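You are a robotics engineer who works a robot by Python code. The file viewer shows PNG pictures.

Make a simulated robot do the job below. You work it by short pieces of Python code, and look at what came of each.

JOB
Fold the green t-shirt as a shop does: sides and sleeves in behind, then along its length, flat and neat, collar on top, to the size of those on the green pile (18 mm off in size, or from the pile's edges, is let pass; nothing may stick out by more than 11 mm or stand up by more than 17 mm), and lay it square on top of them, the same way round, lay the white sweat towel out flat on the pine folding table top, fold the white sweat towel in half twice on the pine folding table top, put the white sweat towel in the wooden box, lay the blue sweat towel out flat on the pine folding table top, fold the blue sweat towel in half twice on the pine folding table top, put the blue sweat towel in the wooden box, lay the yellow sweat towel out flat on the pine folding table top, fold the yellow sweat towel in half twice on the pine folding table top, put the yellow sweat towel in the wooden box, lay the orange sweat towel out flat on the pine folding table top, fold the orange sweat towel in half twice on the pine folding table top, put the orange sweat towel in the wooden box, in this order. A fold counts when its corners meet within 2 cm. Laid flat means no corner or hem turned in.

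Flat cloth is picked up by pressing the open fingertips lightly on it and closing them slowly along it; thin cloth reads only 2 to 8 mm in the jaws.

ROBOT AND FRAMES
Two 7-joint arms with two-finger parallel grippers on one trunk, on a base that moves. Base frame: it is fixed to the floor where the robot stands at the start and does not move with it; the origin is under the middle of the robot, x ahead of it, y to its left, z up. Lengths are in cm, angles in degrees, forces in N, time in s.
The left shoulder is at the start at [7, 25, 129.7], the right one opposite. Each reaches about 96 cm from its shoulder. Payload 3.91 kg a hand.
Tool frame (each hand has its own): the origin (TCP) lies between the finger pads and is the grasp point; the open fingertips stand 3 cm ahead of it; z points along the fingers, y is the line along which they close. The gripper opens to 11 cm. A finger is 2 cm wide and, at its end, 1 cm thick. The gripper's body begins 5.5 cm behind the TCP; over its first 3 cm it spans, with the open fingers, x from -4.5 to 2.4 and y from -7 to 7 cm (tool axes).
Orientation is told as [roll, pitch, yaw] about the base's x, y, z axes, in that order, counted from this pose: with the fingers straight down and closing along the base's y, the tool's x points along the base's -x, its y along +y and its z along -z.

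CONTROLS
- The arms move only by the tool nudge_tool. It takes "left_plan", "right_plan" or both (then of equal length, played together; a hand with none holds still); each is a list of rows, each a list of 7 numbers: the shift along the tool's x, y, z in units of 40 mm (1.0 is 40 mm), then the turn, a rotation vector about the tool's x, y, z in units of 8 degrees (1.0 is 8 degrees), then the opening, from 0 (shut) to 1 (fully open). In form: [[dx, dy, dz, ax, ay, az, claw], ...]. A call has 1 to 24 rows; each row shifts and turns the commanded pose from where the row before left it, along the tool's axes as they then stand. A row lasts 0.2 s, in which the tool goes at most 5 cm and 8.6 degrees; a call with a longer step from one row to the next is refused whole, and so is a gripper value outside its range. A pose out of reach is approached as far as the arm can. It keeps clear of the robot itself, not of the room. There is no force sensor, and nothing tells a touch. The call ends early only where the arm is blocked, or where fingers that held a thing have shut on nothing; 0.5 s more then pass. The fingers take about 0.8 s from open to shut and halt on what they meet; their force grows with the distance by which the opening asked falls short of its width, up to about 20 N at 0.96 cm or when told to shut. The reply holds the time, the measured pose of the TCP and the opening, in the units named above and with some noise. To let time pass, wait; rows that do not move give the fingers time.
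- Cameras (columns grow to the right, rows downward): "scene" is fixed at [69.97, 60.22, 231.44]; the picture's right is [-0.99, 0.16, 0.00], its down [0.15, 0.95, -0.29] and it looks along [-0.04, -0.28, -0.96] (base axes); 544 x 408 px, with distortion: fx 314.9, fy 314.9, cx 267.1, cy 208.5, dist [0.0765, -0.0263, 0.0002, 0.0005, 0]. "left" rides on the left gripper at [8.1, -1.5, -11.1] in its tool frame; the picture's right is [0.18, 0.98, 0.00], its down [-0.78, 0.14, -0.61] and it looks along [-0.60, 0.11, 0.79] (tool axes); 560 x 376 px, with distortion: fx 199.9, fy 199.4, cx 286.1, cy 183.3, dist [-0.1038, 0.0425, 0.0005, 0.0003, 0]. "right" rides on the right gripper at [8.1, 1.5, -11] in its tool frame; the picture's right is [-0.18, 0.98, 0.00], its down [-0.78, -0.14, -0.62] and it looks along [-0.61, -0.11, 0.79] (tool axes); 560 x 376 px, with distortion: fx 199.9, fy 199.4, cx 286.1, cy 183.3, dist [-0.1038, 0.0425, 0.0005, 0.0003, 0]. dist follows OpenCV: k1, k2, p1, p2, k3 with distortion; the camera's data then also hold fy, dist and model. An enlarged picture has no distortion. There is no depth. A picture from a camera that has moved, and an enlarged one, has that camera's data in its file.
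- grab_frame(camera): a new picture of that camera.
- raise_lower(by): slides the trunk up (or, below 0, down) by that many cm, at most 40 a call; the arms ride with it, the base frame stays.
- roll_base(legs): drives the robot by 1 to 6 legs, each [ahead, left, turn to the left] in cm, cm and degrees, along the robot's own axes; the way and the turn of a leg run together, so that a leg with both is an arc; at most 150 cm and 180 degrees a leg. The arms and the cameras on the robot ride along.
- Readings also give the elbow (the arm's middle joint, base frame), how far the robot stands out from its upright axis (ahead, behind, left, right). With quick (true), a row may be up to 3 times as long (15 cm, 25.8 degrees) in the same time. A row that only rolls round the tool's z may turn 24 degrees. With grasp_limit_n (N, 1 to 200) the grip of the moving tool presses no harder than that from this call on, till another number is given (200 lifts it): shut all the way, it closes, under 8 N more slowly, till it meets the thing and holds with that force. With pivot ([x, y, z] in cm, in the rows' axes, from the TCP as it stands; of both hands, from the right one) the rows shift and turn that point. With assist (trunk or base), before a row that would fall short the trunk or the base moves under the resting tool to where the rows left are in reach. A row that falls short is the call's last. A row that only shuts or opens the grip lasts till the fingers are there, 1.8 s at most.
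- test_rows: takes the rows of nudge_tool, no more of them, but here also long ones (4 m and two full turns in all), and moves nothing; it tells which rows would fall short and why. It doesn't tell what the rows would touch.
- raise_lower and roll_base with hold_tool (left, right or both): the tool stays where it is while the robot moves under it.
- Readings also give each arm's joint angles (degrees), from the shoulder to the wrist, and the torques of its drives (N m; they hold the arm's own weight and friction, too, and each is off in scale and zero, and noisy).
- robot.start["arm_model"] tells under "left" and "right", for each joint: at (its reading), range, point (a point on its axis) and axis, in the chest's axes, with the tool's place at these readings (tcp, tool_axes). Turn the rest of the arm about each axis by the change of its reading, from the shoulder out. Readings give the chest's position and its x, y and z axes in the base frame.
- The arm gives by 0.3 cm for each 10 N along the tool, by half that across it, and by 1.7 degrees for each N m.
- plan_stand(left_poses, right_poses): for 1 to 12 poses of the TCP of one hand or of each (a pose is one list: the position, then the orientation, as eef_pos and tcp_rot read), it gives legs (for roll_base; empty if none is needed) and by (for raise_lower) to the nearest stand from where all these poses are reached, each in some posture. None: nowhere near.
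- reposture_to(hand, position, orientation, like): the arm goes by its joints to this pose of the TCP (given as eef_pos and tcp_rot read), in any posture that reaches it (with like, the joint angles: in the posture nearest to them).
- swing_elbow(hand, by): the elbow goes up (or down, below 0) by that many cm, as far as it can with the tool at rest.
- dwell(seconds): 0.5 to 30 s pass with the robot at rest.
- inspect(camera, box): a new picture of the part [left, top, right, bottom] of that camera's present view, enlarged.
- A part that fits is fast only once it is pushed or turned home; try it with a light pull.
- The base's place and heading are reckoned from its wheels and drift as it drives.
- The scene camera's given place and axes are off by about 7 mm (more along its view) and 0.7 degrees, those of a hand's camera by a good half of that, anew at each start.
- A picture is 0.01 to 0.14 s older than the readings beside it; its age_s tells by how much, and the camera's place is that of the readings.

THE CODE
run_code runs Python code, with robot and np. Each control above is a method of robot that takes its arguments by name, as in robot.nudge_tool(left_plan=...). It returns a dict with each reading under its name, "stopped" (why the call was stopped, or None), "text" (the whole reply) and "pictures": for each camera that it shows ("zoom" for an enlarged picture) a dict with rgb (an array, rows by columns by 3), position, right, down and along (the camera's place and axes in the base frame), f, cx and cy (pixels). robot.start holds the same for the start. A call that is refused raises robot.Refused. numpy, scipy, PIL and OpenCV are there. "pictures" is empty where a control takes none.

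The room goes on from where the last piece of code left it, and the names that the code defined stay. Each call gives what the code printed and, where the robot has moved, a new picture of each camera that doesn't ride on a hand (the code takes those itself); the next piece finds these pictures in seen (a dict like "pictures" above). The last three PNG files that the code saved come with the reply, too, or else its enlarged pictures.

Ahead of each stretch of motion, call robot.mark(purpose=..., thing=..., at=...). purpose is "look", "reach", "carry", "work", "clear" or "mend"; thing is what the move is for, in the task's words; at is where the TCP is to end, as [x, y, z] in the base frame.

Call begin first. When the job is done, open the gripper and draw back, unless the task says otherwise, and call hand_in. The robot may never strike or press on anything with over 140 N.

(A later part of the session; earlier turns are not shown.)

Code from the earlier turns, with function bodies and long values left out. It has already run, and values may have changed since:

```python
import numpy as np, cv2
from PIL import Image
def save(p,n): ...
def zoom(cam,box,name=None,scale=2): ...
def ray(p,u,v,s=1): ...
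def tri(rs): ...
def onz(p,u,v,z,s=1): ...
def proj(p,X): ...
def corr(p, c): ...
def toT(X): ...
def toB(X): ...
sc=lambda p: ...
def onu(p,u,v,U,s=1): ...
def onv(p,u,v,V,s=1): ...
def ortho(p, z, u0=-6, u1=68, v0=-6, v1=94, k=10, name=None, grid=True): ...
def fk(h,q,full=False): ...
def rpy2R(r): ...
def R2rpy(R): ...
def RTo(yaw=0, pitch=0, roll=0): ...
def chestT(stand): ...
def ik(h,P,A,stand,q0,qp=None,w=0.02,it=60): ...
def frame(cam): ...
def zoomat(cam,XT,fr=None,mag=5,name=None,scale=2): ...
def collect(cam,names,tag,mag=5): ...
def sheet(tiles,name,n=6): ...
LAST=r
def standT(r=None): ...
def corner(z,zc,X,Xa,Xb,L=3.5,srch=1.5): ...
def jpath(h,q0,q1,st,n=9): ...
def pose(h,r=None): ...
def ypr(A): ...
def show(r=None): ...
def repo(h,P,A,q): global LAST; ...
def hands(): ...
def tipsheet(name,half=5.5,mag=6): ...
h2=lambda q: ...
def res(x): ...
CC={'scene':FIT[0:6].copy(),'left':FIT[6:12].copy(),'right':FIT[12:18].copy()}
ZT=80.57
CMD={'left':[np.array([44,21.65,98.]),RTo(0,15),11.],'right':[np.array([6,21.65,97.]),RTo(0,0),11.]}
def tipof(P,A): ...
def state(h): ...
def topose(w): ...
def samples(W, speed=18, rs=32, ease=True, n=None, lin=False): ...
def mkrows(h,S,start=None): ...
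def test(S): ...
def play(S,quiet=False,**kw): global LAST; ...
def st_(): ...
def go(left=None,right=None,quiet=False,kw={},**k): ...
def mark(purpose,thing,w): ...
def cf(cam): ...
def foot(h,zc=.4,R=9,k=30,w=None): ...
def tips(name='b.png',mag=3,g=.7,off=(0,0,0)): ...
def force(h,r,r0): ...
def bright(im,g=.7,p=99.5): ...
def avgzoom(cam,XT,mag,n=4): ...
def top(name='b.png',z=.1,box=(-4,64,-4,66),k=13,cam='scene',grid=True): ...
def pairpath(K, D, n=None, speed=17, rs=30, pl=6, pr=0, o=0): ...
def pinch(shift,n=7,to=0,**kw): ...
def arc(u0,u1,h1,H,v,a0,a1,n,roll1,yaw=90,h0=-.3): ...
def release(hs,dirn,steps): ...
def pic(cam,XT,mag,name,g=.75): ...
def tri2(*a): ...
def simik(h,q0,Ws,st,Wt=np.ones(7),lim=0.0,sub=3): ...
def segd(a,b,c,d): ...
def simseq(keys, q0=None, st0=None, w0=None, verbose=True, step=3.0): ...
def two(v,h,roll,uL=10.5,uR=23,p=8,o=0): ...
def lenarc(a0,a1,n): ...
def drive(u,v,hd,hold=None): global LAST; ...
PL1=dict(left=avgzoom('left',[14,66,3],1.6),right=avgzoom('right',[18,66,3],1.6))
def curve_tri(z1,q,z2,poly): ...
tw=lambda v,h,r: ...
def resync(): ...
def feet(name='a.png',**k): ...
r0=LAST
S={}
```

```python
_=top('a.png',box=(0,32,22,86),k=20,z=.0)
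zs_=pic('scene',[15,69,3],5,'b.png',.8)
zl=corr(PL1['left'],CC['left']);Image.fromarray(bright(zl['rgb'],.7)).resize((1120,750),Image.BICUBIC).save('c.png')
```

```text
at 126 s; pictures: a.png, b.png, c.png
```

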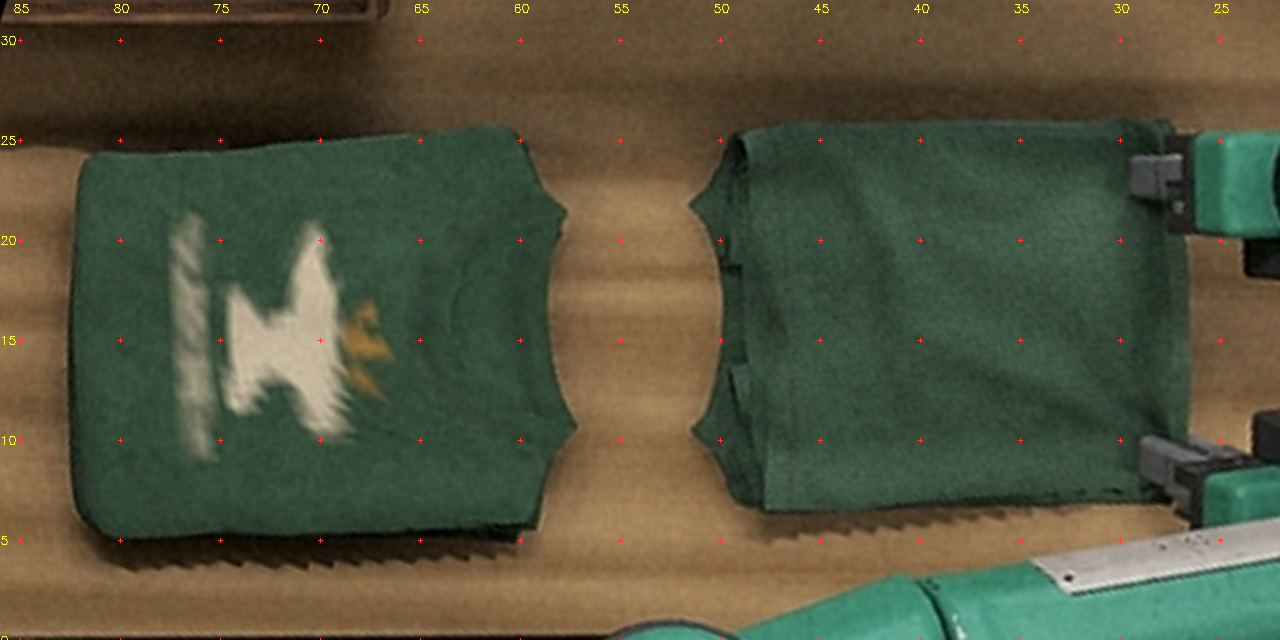

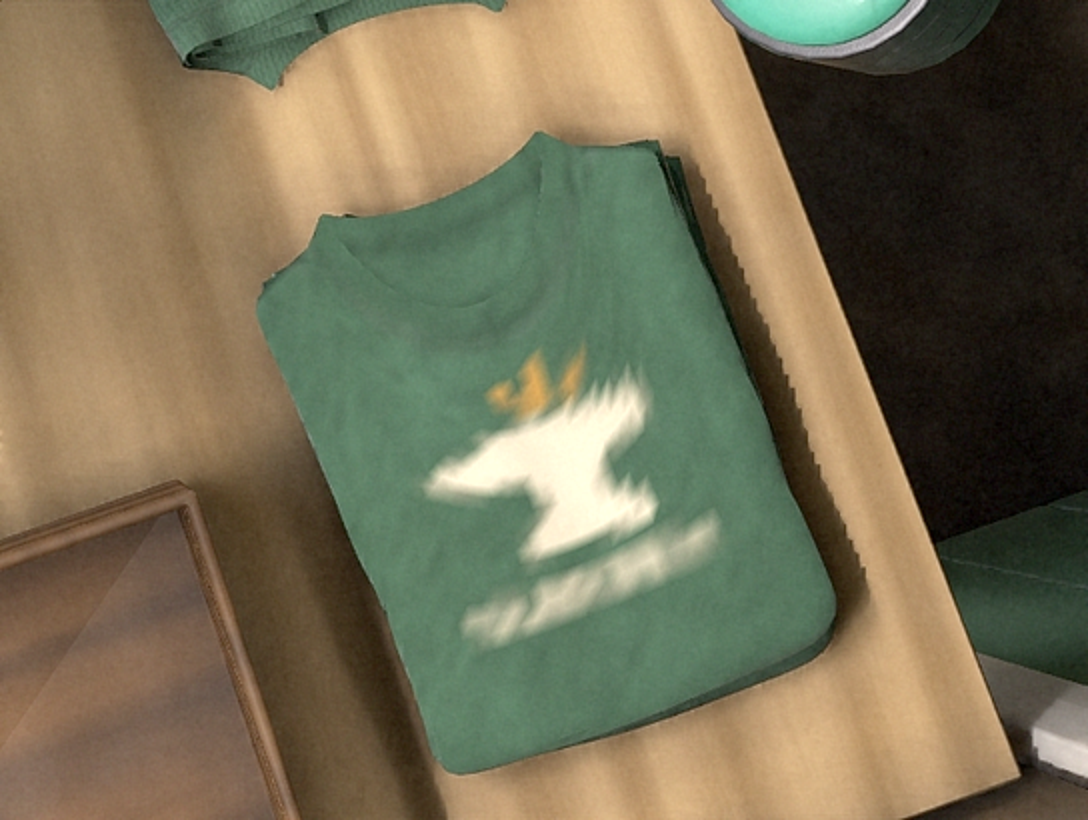

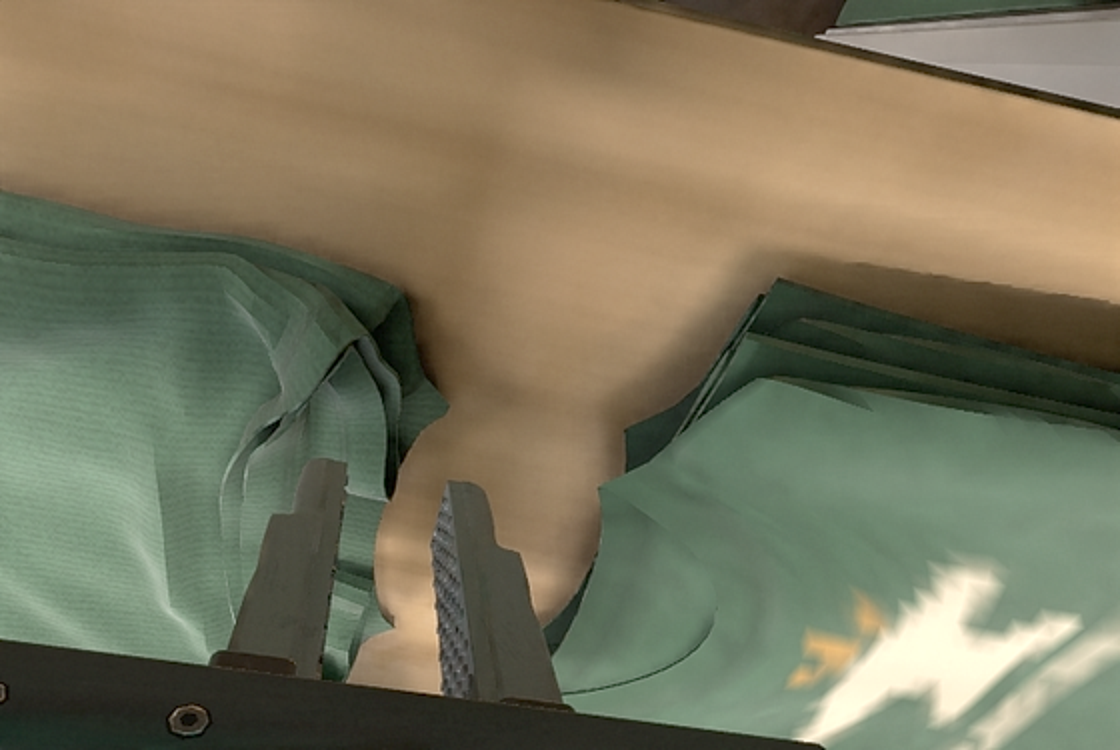

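```python
for n,ql,qs in[('collar near',(599,488),(540,131)),('shoulder near',(760,379),(650,152)),('bottom corner',(778,279),(680,158)),('anvil foot',(1078,622),(655,505)),('spark',(860,595),(584,347))]:
    print(n,*tri2((zl,ql),(zs_,qs)))
print('table edge by left',toT(onz(zl,900,58,ZT-.45,2)),'by scene',toT(onz(zs_,880,400,ZT-.45,2)),toT(onz(zs_,1020,777,ZT-.45,2)))
PILE=np.array([toT(onz(zs_,*q,ZT+2.7,2))[:2] for q in[(540,131),(650,152),(836,610),(815,642),(460,773),(440,755),(257,310),(322,215)]]);print(PILE)
```

```text
collar near [10.88 57.51  2.84] [0.28 0.28]
shoulder near [ 6.47 59.9   3.58] [0.35 0.35]
bottom corner [ 4.66 60.51  0.55] [0.3 0.3]
anvil foot [11.66 74.02  3.69] [0.35 0.35]
spark [12.32 66.89  3.74] [0.35 0.35]
table edge by left [-0.38 61.14 80.12] by scene [-0.08 73.13 80.12] [ 0.05 89.74 80.12]
[[10.99 57.26]
 [ 6.56 59.66]
 [ 5.83 80.41]
 [ 7.2  81.35]
 [23.73 81.59]
 [24.3  80.65]
 [25.8  60.74]
 [21.66 57.73]]
at 126 s; pictures: none, as the robot has not moved
```

```python
def both(K):
    # rows: u mid, v, h, line angle, roll
    L=[];R=[]
    for um,v,h,ang,r in K:
        c,s=np.cos(np.radians(ang)),np.sin(np.radians(ang))
        L.append([um-6.93*c,v-6.93*s+.1,h,ang,4,r,0]);R.append([um+6.93*c,v+6.93*s-.1,h,180+ang,4,-r,0])
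    return {'left':L,'right':R}
S=samples(both([[16.6,29.4,2.5,0,24],[16.6,32,7.5,0,23],[16.5,38,15,.5,20],[16.4,45,21.5,1,17],[16.2,51,26,2,15]]),speed=11);t=test(S);print(t)
if t.startswith('every'): play(S);hands()
```

```text
left 19 rows, max step 2.2 0.7
right 19 rows, max step 2.2 0.7
every row is in reach
t 130.7 chest z 129.71
  left tip [ 9.29 50.86 25.98] err [ 0.   -0.01 -0.02] [ 2.   4.3 15.2] open 0.68 q [ 94  30 -97 125  79 -96  66] el [-11  77 132] tq [17.1 -0.2 10.1  0.4 -0.3 -0.2  0.1]
  right tip [23.11 51.08 25.95] err [-0.01 -0.07 -0.05] [-178.1    4.1  -15.1] open 0.77 q [  99   19 -104   96   97  -62  -75] el [ 33  10 135] tq [24.1  0.4 10.8 -1.1 -0.   0.4  0.1]
at 131 s; pictures: scene, left.png, right.png
```

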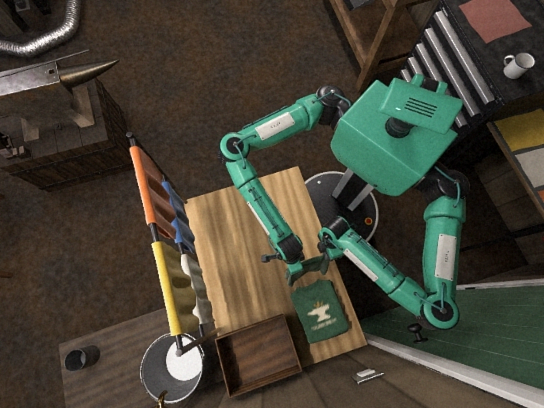

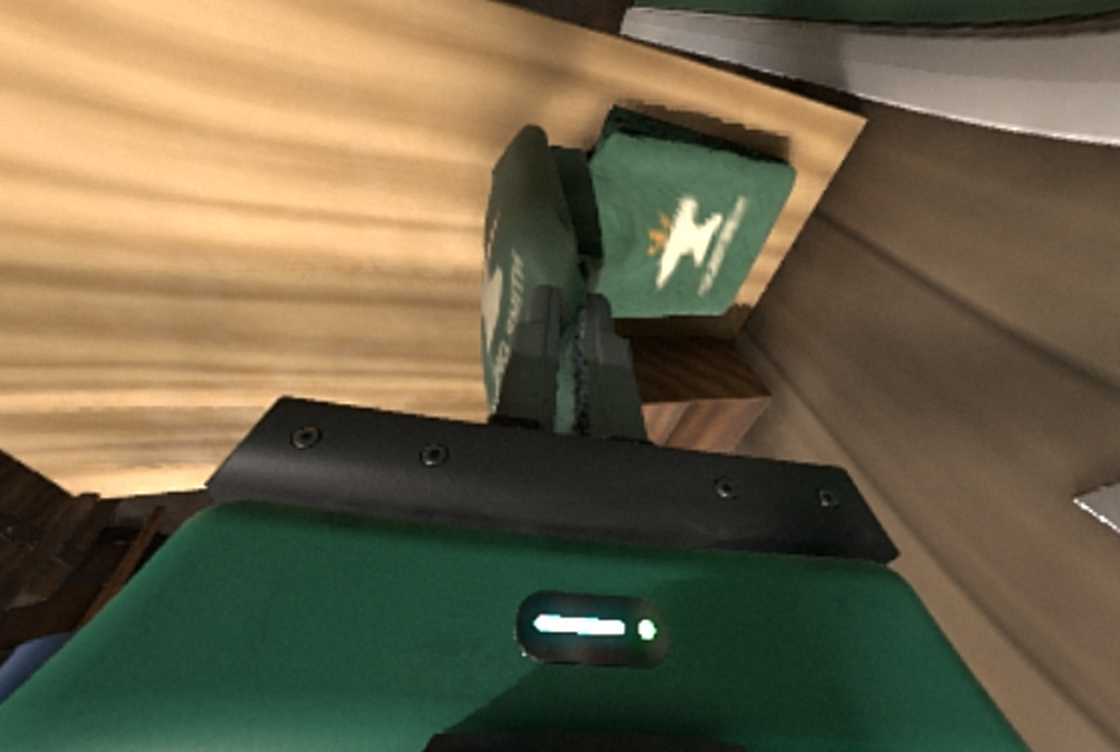

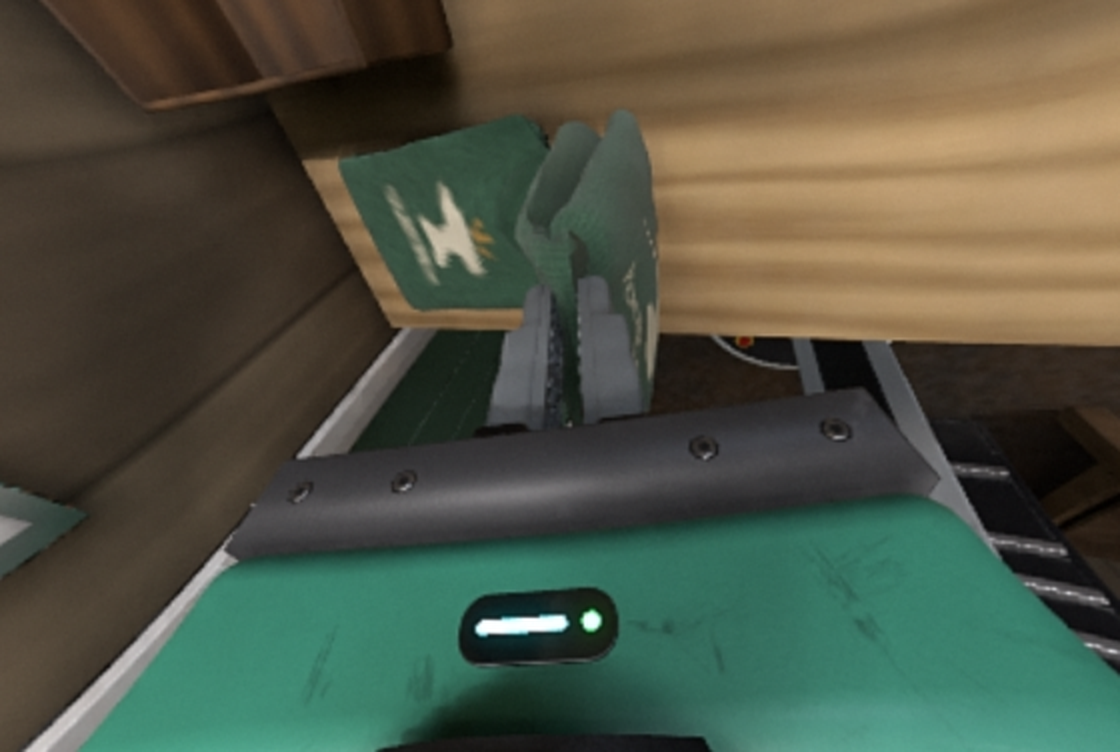

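```python
za=pic('left',[12,52,8],3,'a.png',.6);zb=pic('right',[20,52,8],3,'b.png',.6);zc=pic('scene',[16,53,10],6,'c.png',.7)
tw=lambda v,h,r:two(v,h,r,uL=8.5,uR=22.3,p=4)
for C in[(-25.5,22.5,57,130),(-25.5,21.5,58,130)]:
    print(C);simseq([('baseC',None,None,C),('touch',*tw(60,23,12),None),('lay',*tw(80,5,4),None),('sweep',*tw(82,5,18),None),('off',*tw(76,14,18),None)])
```

```text
(-25.5, 22.5, 57, 130)
baseC    err  0.0 gap  17 Lelv  77 L [ 92  -4 -95 104  79 -94  54] [-17  72 131] R [ 106   62 -113  124   89  -64  -64] [ 39  12 135]
touch    err  0.0 gap  17 Lelv  77 L [ 90   7 -97 102  76 -87  40] [-23  77 130] R [ 101   47 -112  109   90  -62  -61] [ 38  23 135]
lay      err  0.0 gap  17 Lelv  78 L [  75   14 -101   70   77  -67    4] [-28  78 120] R [  79   10 -110   48  101  -62  -86] [ 25  44 122]
sweep    err  0.0 gap  17 Lelv  78 L [  77   12 -107   73   63  -67   16] [-27  78 121] R [  79   15 -110   57   94  -47  -80] [ 28  42 122]
off      err  0.0 gap  17 Lelv  79 L [  84   14 -104   88   66  -77   24] [-27  79 126] R [  90   27 -112   80   91  -50  -68] [ 33  36 129]
(-25.5, 21.5, 58, 130)
baseC    err  0.0 gap  17 Lelv  77 L [ 92  -4 -95 103  79 -94  52] [-18  72 131] R [ 106   62 -113  123   89  -64  -64] [ 39  12 135]
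touch    err  0.0 gap  17 Lelv  76 L [ 90   7 -97 101  76 -87  38] [-24  76 130] R [ 101   47 -112  109   91  -62  -61] [ 38  23 135]
lay      err  0.0 gap  17 Lelv  77 L [  75   12 -101   67   77  -67    1] [-28  76 120] R [  79   10 -110   46  101  -63  -87] [ 25  44 122]
sweep    err  0.0 gap  17 Lelv  76 L [  77   11 -107   71   64  -67   13] [-27  76 121] R [  79   15 -110   56   95  -47  -80] [ 27  42 122]
off      err  0.0 gap  17 Lelv  77 L [  84   13 -104   86   67  -76   22] [-28  77 126] R [  90   27 -112   79   91  -50  -69] [ 33  36 129]
at 132 s; pictures: a.png, b.png, c.png
```

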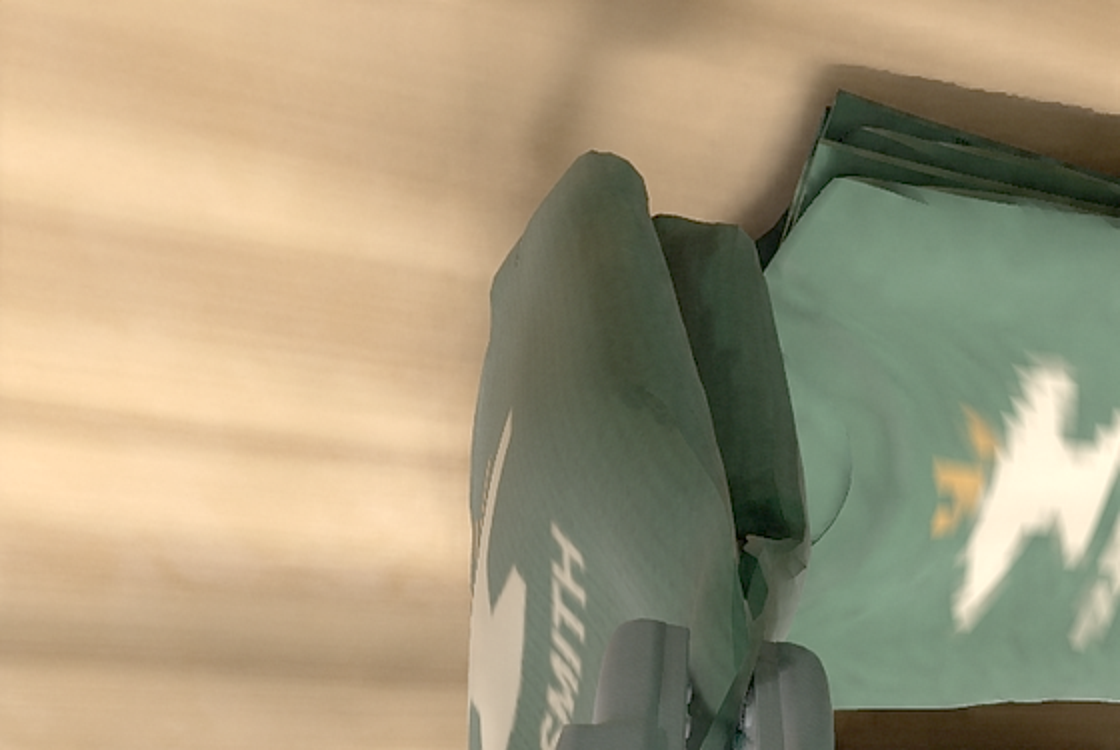

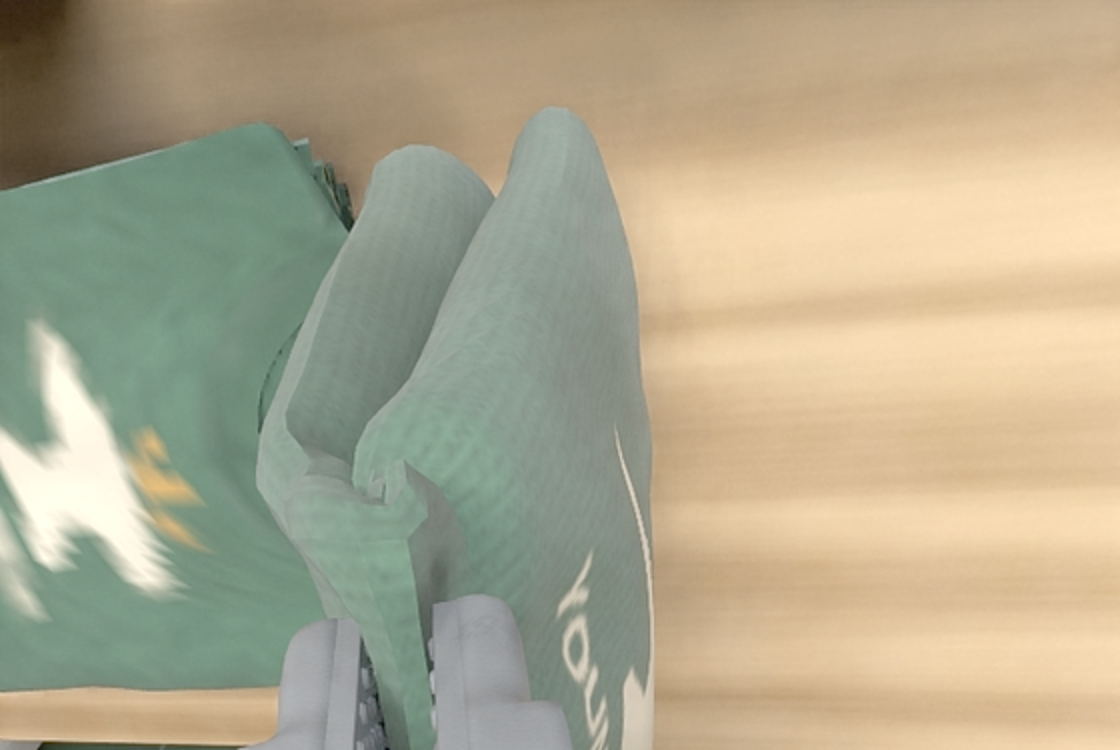

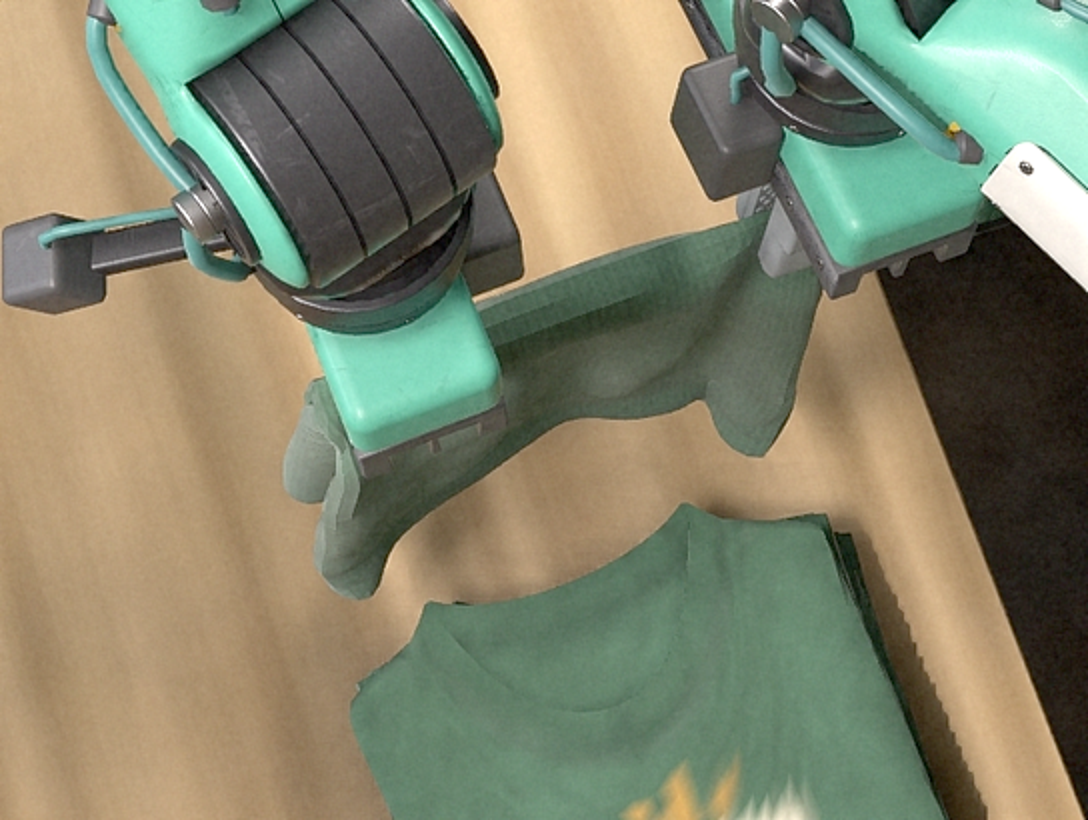

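```python
def drive(u,v,hd,hold=None):
    global LAST
    s=standT();d=np.array([u-s[0],v-s[1]]);dh=hd-s[2];a=np.radians(s[2]+dh/2)
    k=1 if abs(dh)<1 else np.radians(dh/2)/np.sin(np.radians(dh/2))
    leg=[float(k*(d[0]*np.cos(a)+d[1]*np.sin(a))),float(k*(-d[0]*np.sin(a)+d[1]*np.cos(a))),float(dh)]
    LAST=robot.roll_base(legs=[leg],**({'hold_tool':hold} if hold else {}))
    print('stopped',LAST['stopped'],np.round(standT(),1));st_()
    for h in CMD:
        if hold not in('both',h) or LAST['stopped']: CMD[h]=[*pose(h),CMD[h][2]]
drive(-25.5,21.8,58,'both')
for h in('left','right'):
    z=pic(h,[10 if h=='left' else 20,70,3],2,h+'.png',.7)
    _=ortho(z,ZT+2.7,0,32,50,92,24,h+'.png')
    globals()['Z'+h]=z
```

```text
stopped None [-25.4  21.9  58.2 129.6]
t 136.1 chest z 129.56
  left tip [ 9.3  50.78 25.98] err [ 0.03 -0.08 -0.02] [ 2.2  3.9 15. ] open 0.68 q [ 93  -5 -94 104  79 -94  53] el [-18  72 131] tq [17.6  0.2 11.6  0.7 -0.2 -0.3  0. ]
  right tip [23.17 51.03 25.91] err [ 0.05 -0.11 -0.09] [-177.8    4.1  -15. ] open 0.77 q [ 107   64 -113  124   89  -64  -64] el [ 39  12 134] tq [15.8 -3.7 10.2 -0.4  0.   0.3  0. ]
at 136 s; pictures: scene, left.png, right.png
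```

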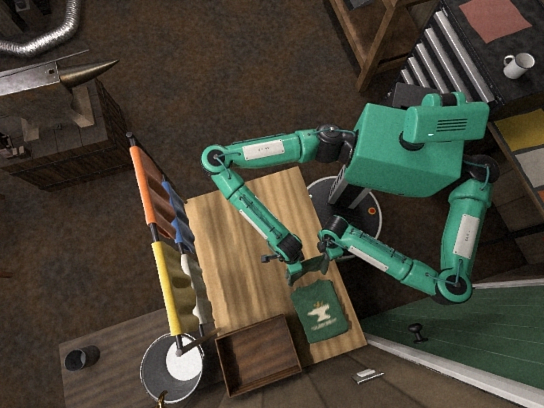

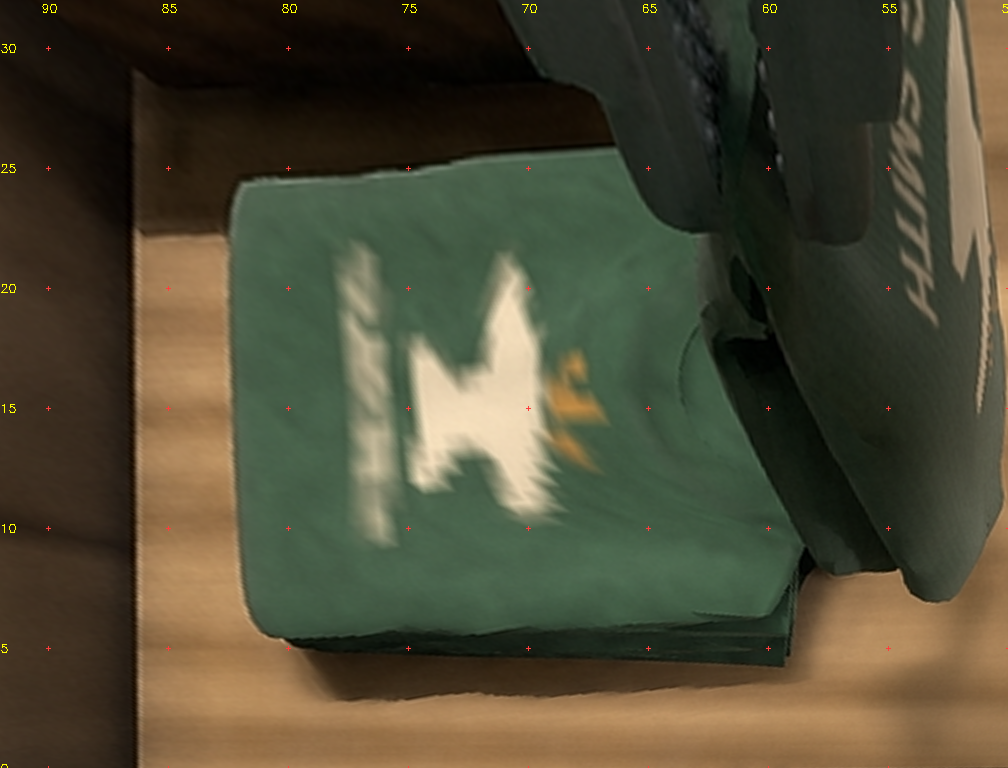

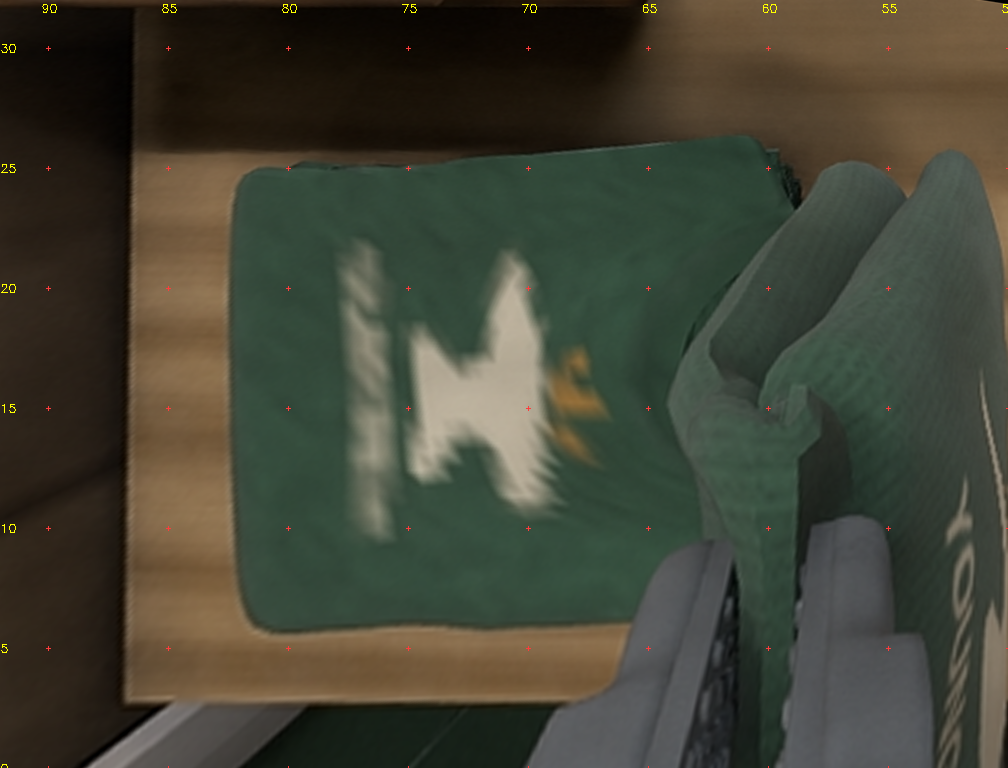

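```python
S=samples(both([[16.3,54,23.4,2,15],[16.2,58,22.6,2,14],[16.1,62.5,21.6,2,13],[15.9,67,17.8,2,11],[15.7,71,14,2,9]]),speed=9);t=test(S);print(t)
if t.startswith('every'):
    play(S);hands();_=top('a.png',box=(0,32,48,90),k=24,z=3.5)
```

```text
left 16 rows, max step 1.9 0.6
right 16 rows, max step 1.9 0.6
every row is in reach
t 140.5 chest z 129.46
  left tip [ 8.57 70.82 13.99] err [-0.19 -0.05 -0.02] [2.  3.8 9.3] open 0.68 q [  84   12 -101   89   73  -78   25] el [-28  77 125] tq [21.  -0.2 11.4  1.9 -0.5  0.1  0.1]
  right tip [22.46 71.1  13.91] err [-0.16 -0.06 -0.1 ] [-177.9    4.1   -9.4] open 0.77 q [  92   31 -112   85   94  -58  -71] el [ 34  34 130] tq [24.4 -1.  10.2 -1.   0.1  0.3  0.1]
at 141 s; pictures: scene, left.png, right.png, a.png
```

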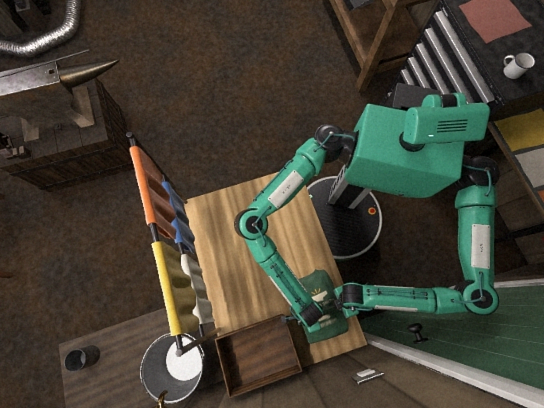

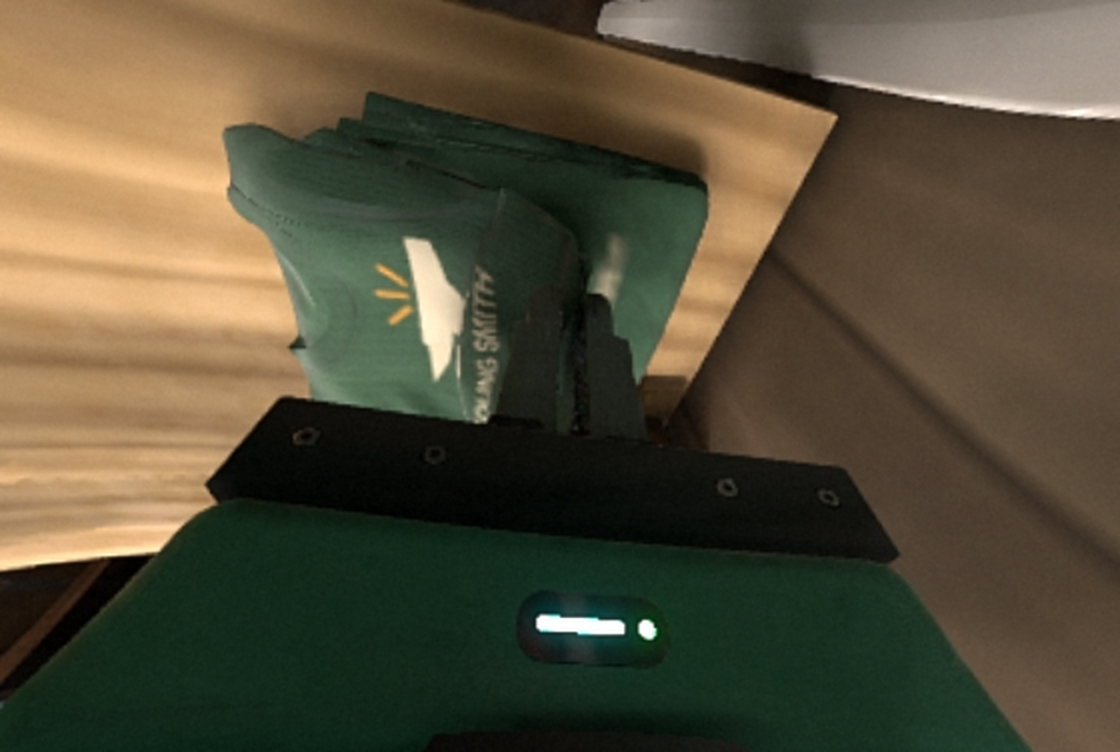

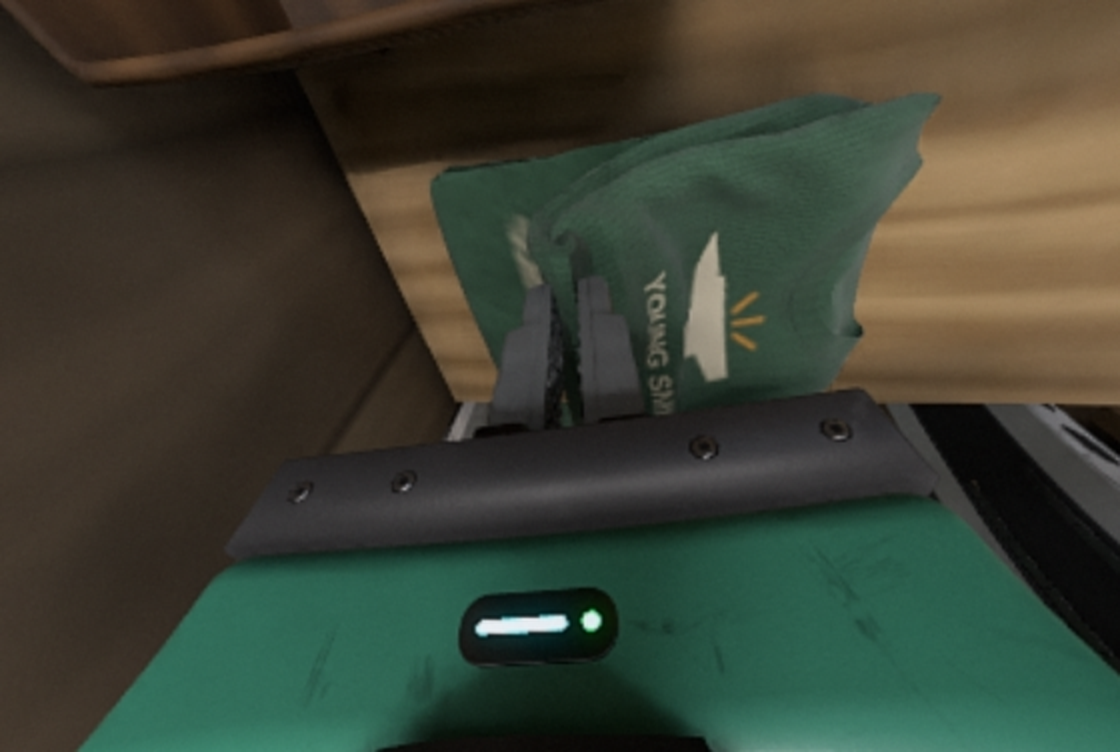

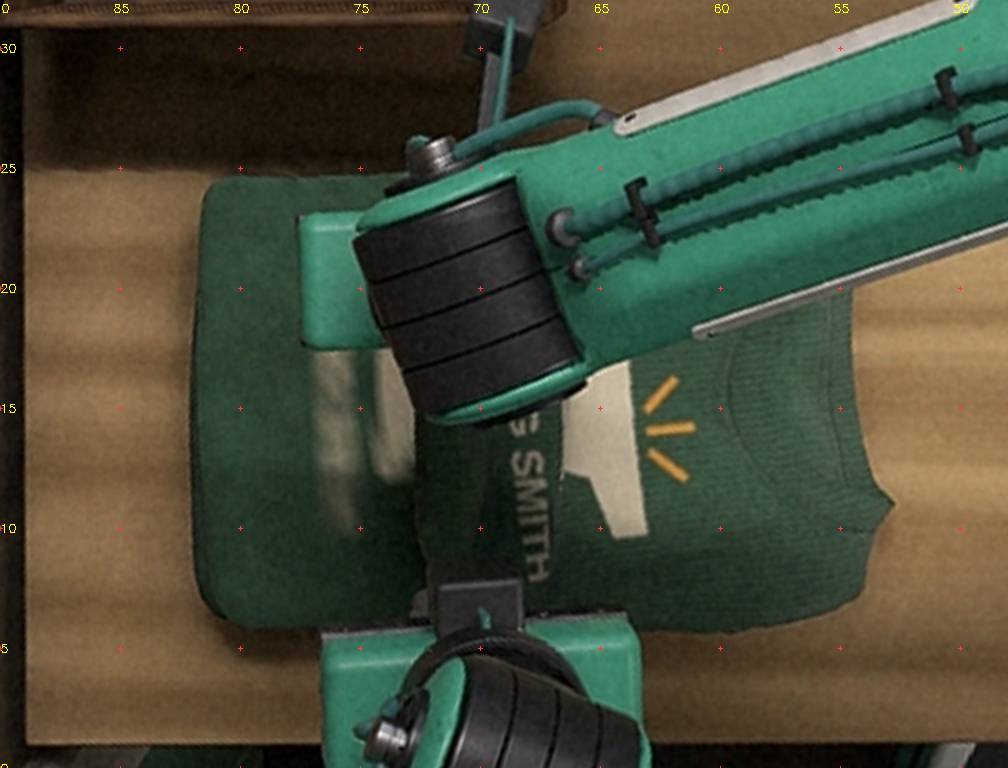

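```python
st_()
za=pic('left',[8,62,5],2.2,'a.png',.6);zb=pic('right',[24,62,5],2.2,'b.png',.6);zc=pic('scene',[13,62,5],6,'c.png',.75)
```

```text
t 140.5 chest z 129.46
  left tip [ 8.57 70.82 13.99] err [-0.19 -0.05 -0.02] [2.  3.8 9.3] open 0.68 q [  84   12 -101   89   73  -78   25] el [-28  77 125] tq [21.  -0.2 11.4  1.9 -0.5  0.1  0.1]
  right tip [22.46 71.1  13.91] err [-0.16 -0.06 -0.1 ] [-177.9    4.1   -9.4] open 0.77 q [  92   31 -112   85   94  -58  -71] el [ 34  34 130] tq [24.4 -1.  10.2 -1.   0.1  0.3  0.1]
at 141 s; pictures: a.png, b.png, c.png
```

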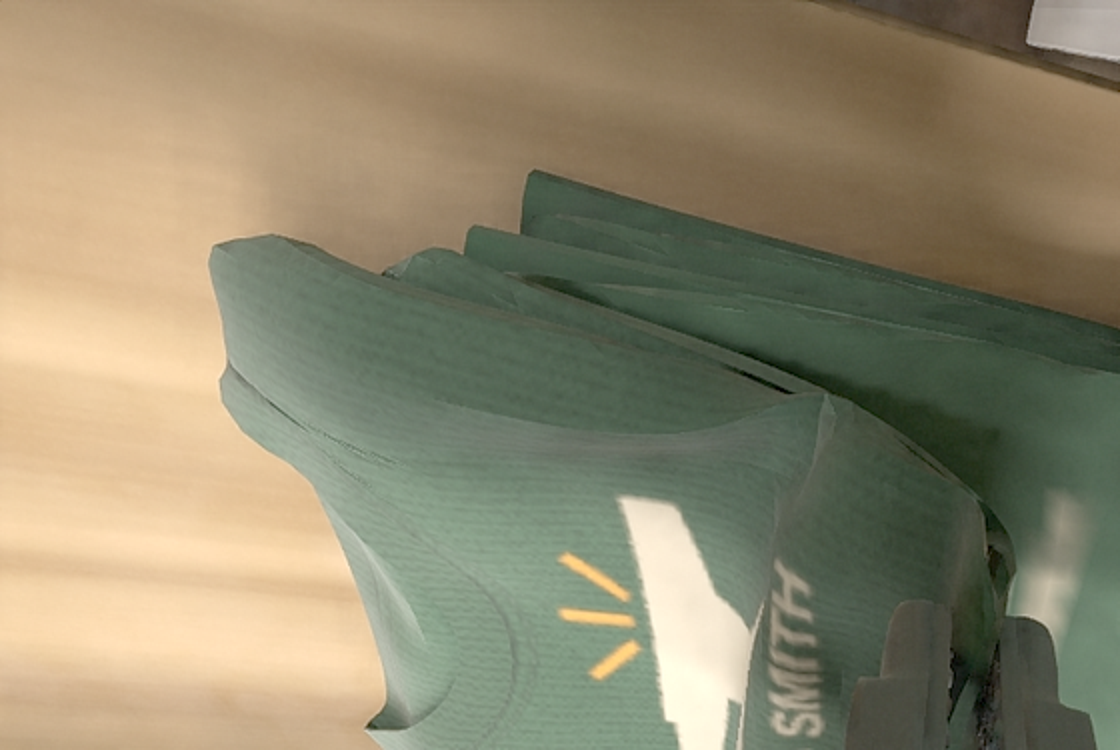

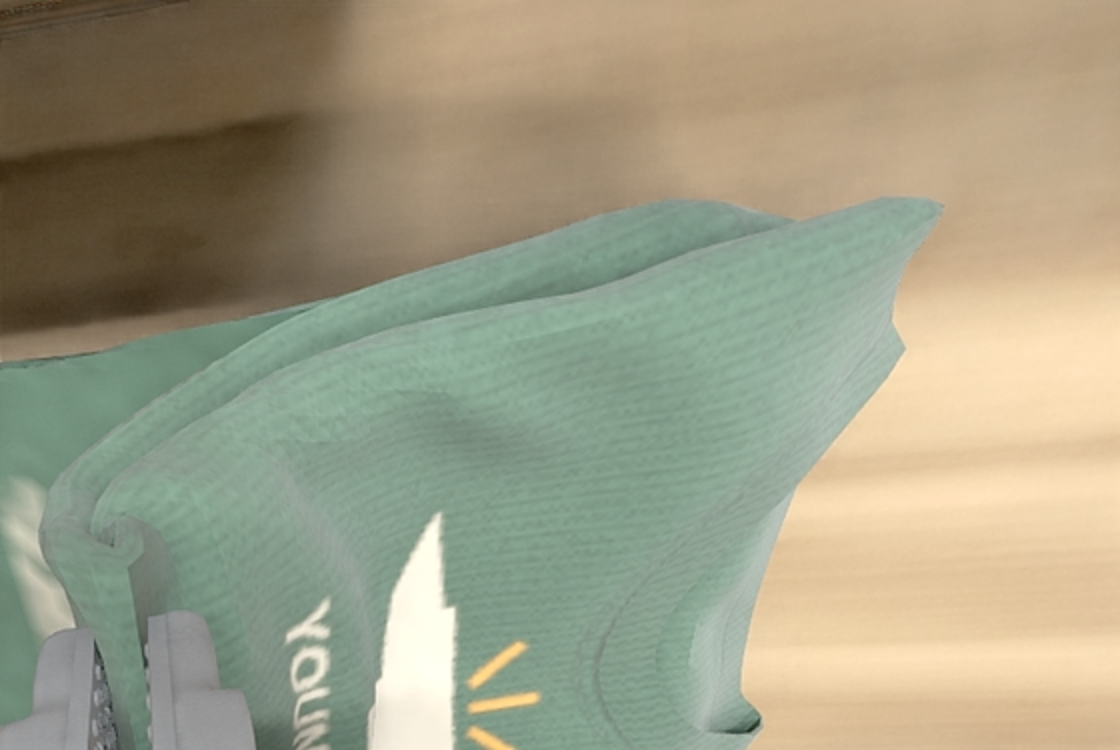

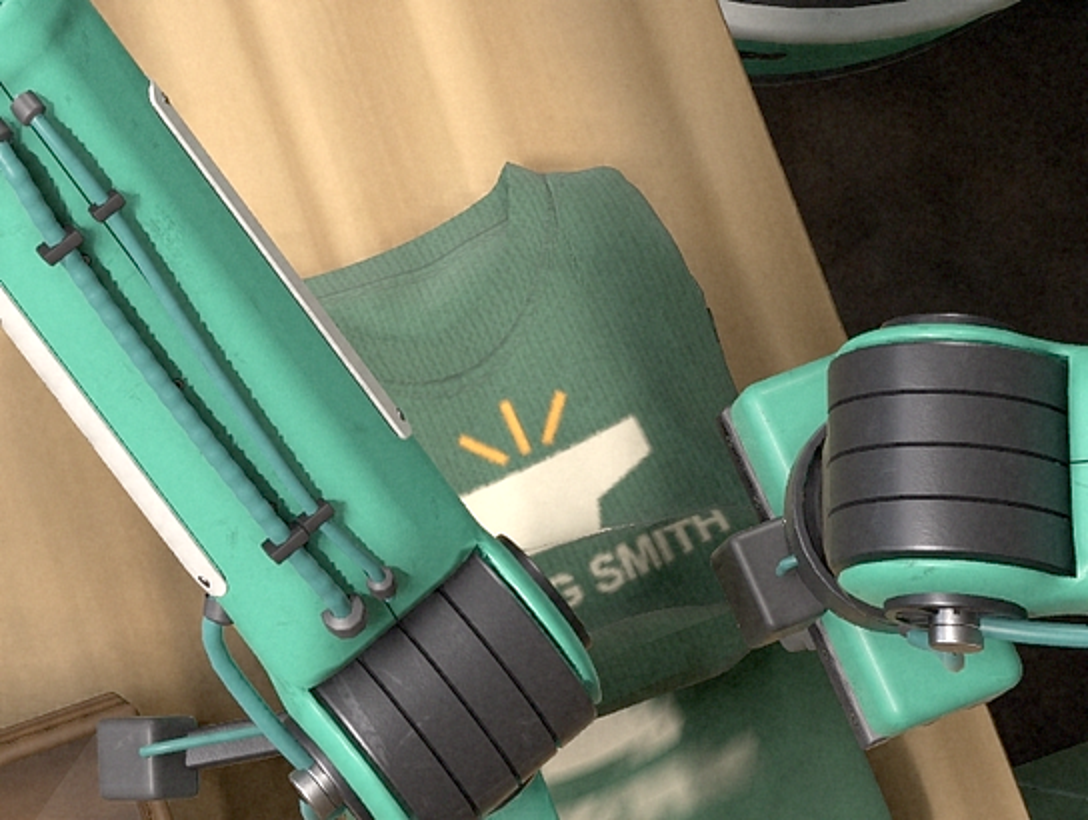

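```python
S=samples(both([[15.6,75,11.8,2,8],[15.5,78,8.8,2,6],[15.4,79.4,6.2,2,4]]),speed=7);t=test(S);print(t)
if t.startswith('every'):
    play(S);za=pic('left',[8,72,5],1.5,'a.png',.6);zb=pic('right',[24,72,5],1.5,'b.png',.6);_=top('c.png',box=(0,32,48,90),k=24,z=4.5)
```

```text
left 11 rows, max step 1.4 0.9
right 11 rows, max step 1.4 0.9
every row is in reach
t 144.2 chest z 129.61
  left tip [ 8.15 79.32  6.2 ] err [-0.31  0.07  0.  ] [2.4 3.8 3.8] open 0.68 q [  76   13 -100   72   77  -70    7] el [-29  77 120] tq [22.4 -0.4 10.7  1.4 -0.3  0.1  0.1]
  right tip [22.05 79.55  6.1 ] err [-0.28  0.01 -0.1 ] [-178.     4.    -3.9] open 0.77 q [  81   13 -109   53   99  -64  -85] el [ 26  43 123] tq [28.2  0.2  8.  -0.7  0.1  0.1  0. ]
at 144 s; pictures: scene, a.png, b.png, c.png
```

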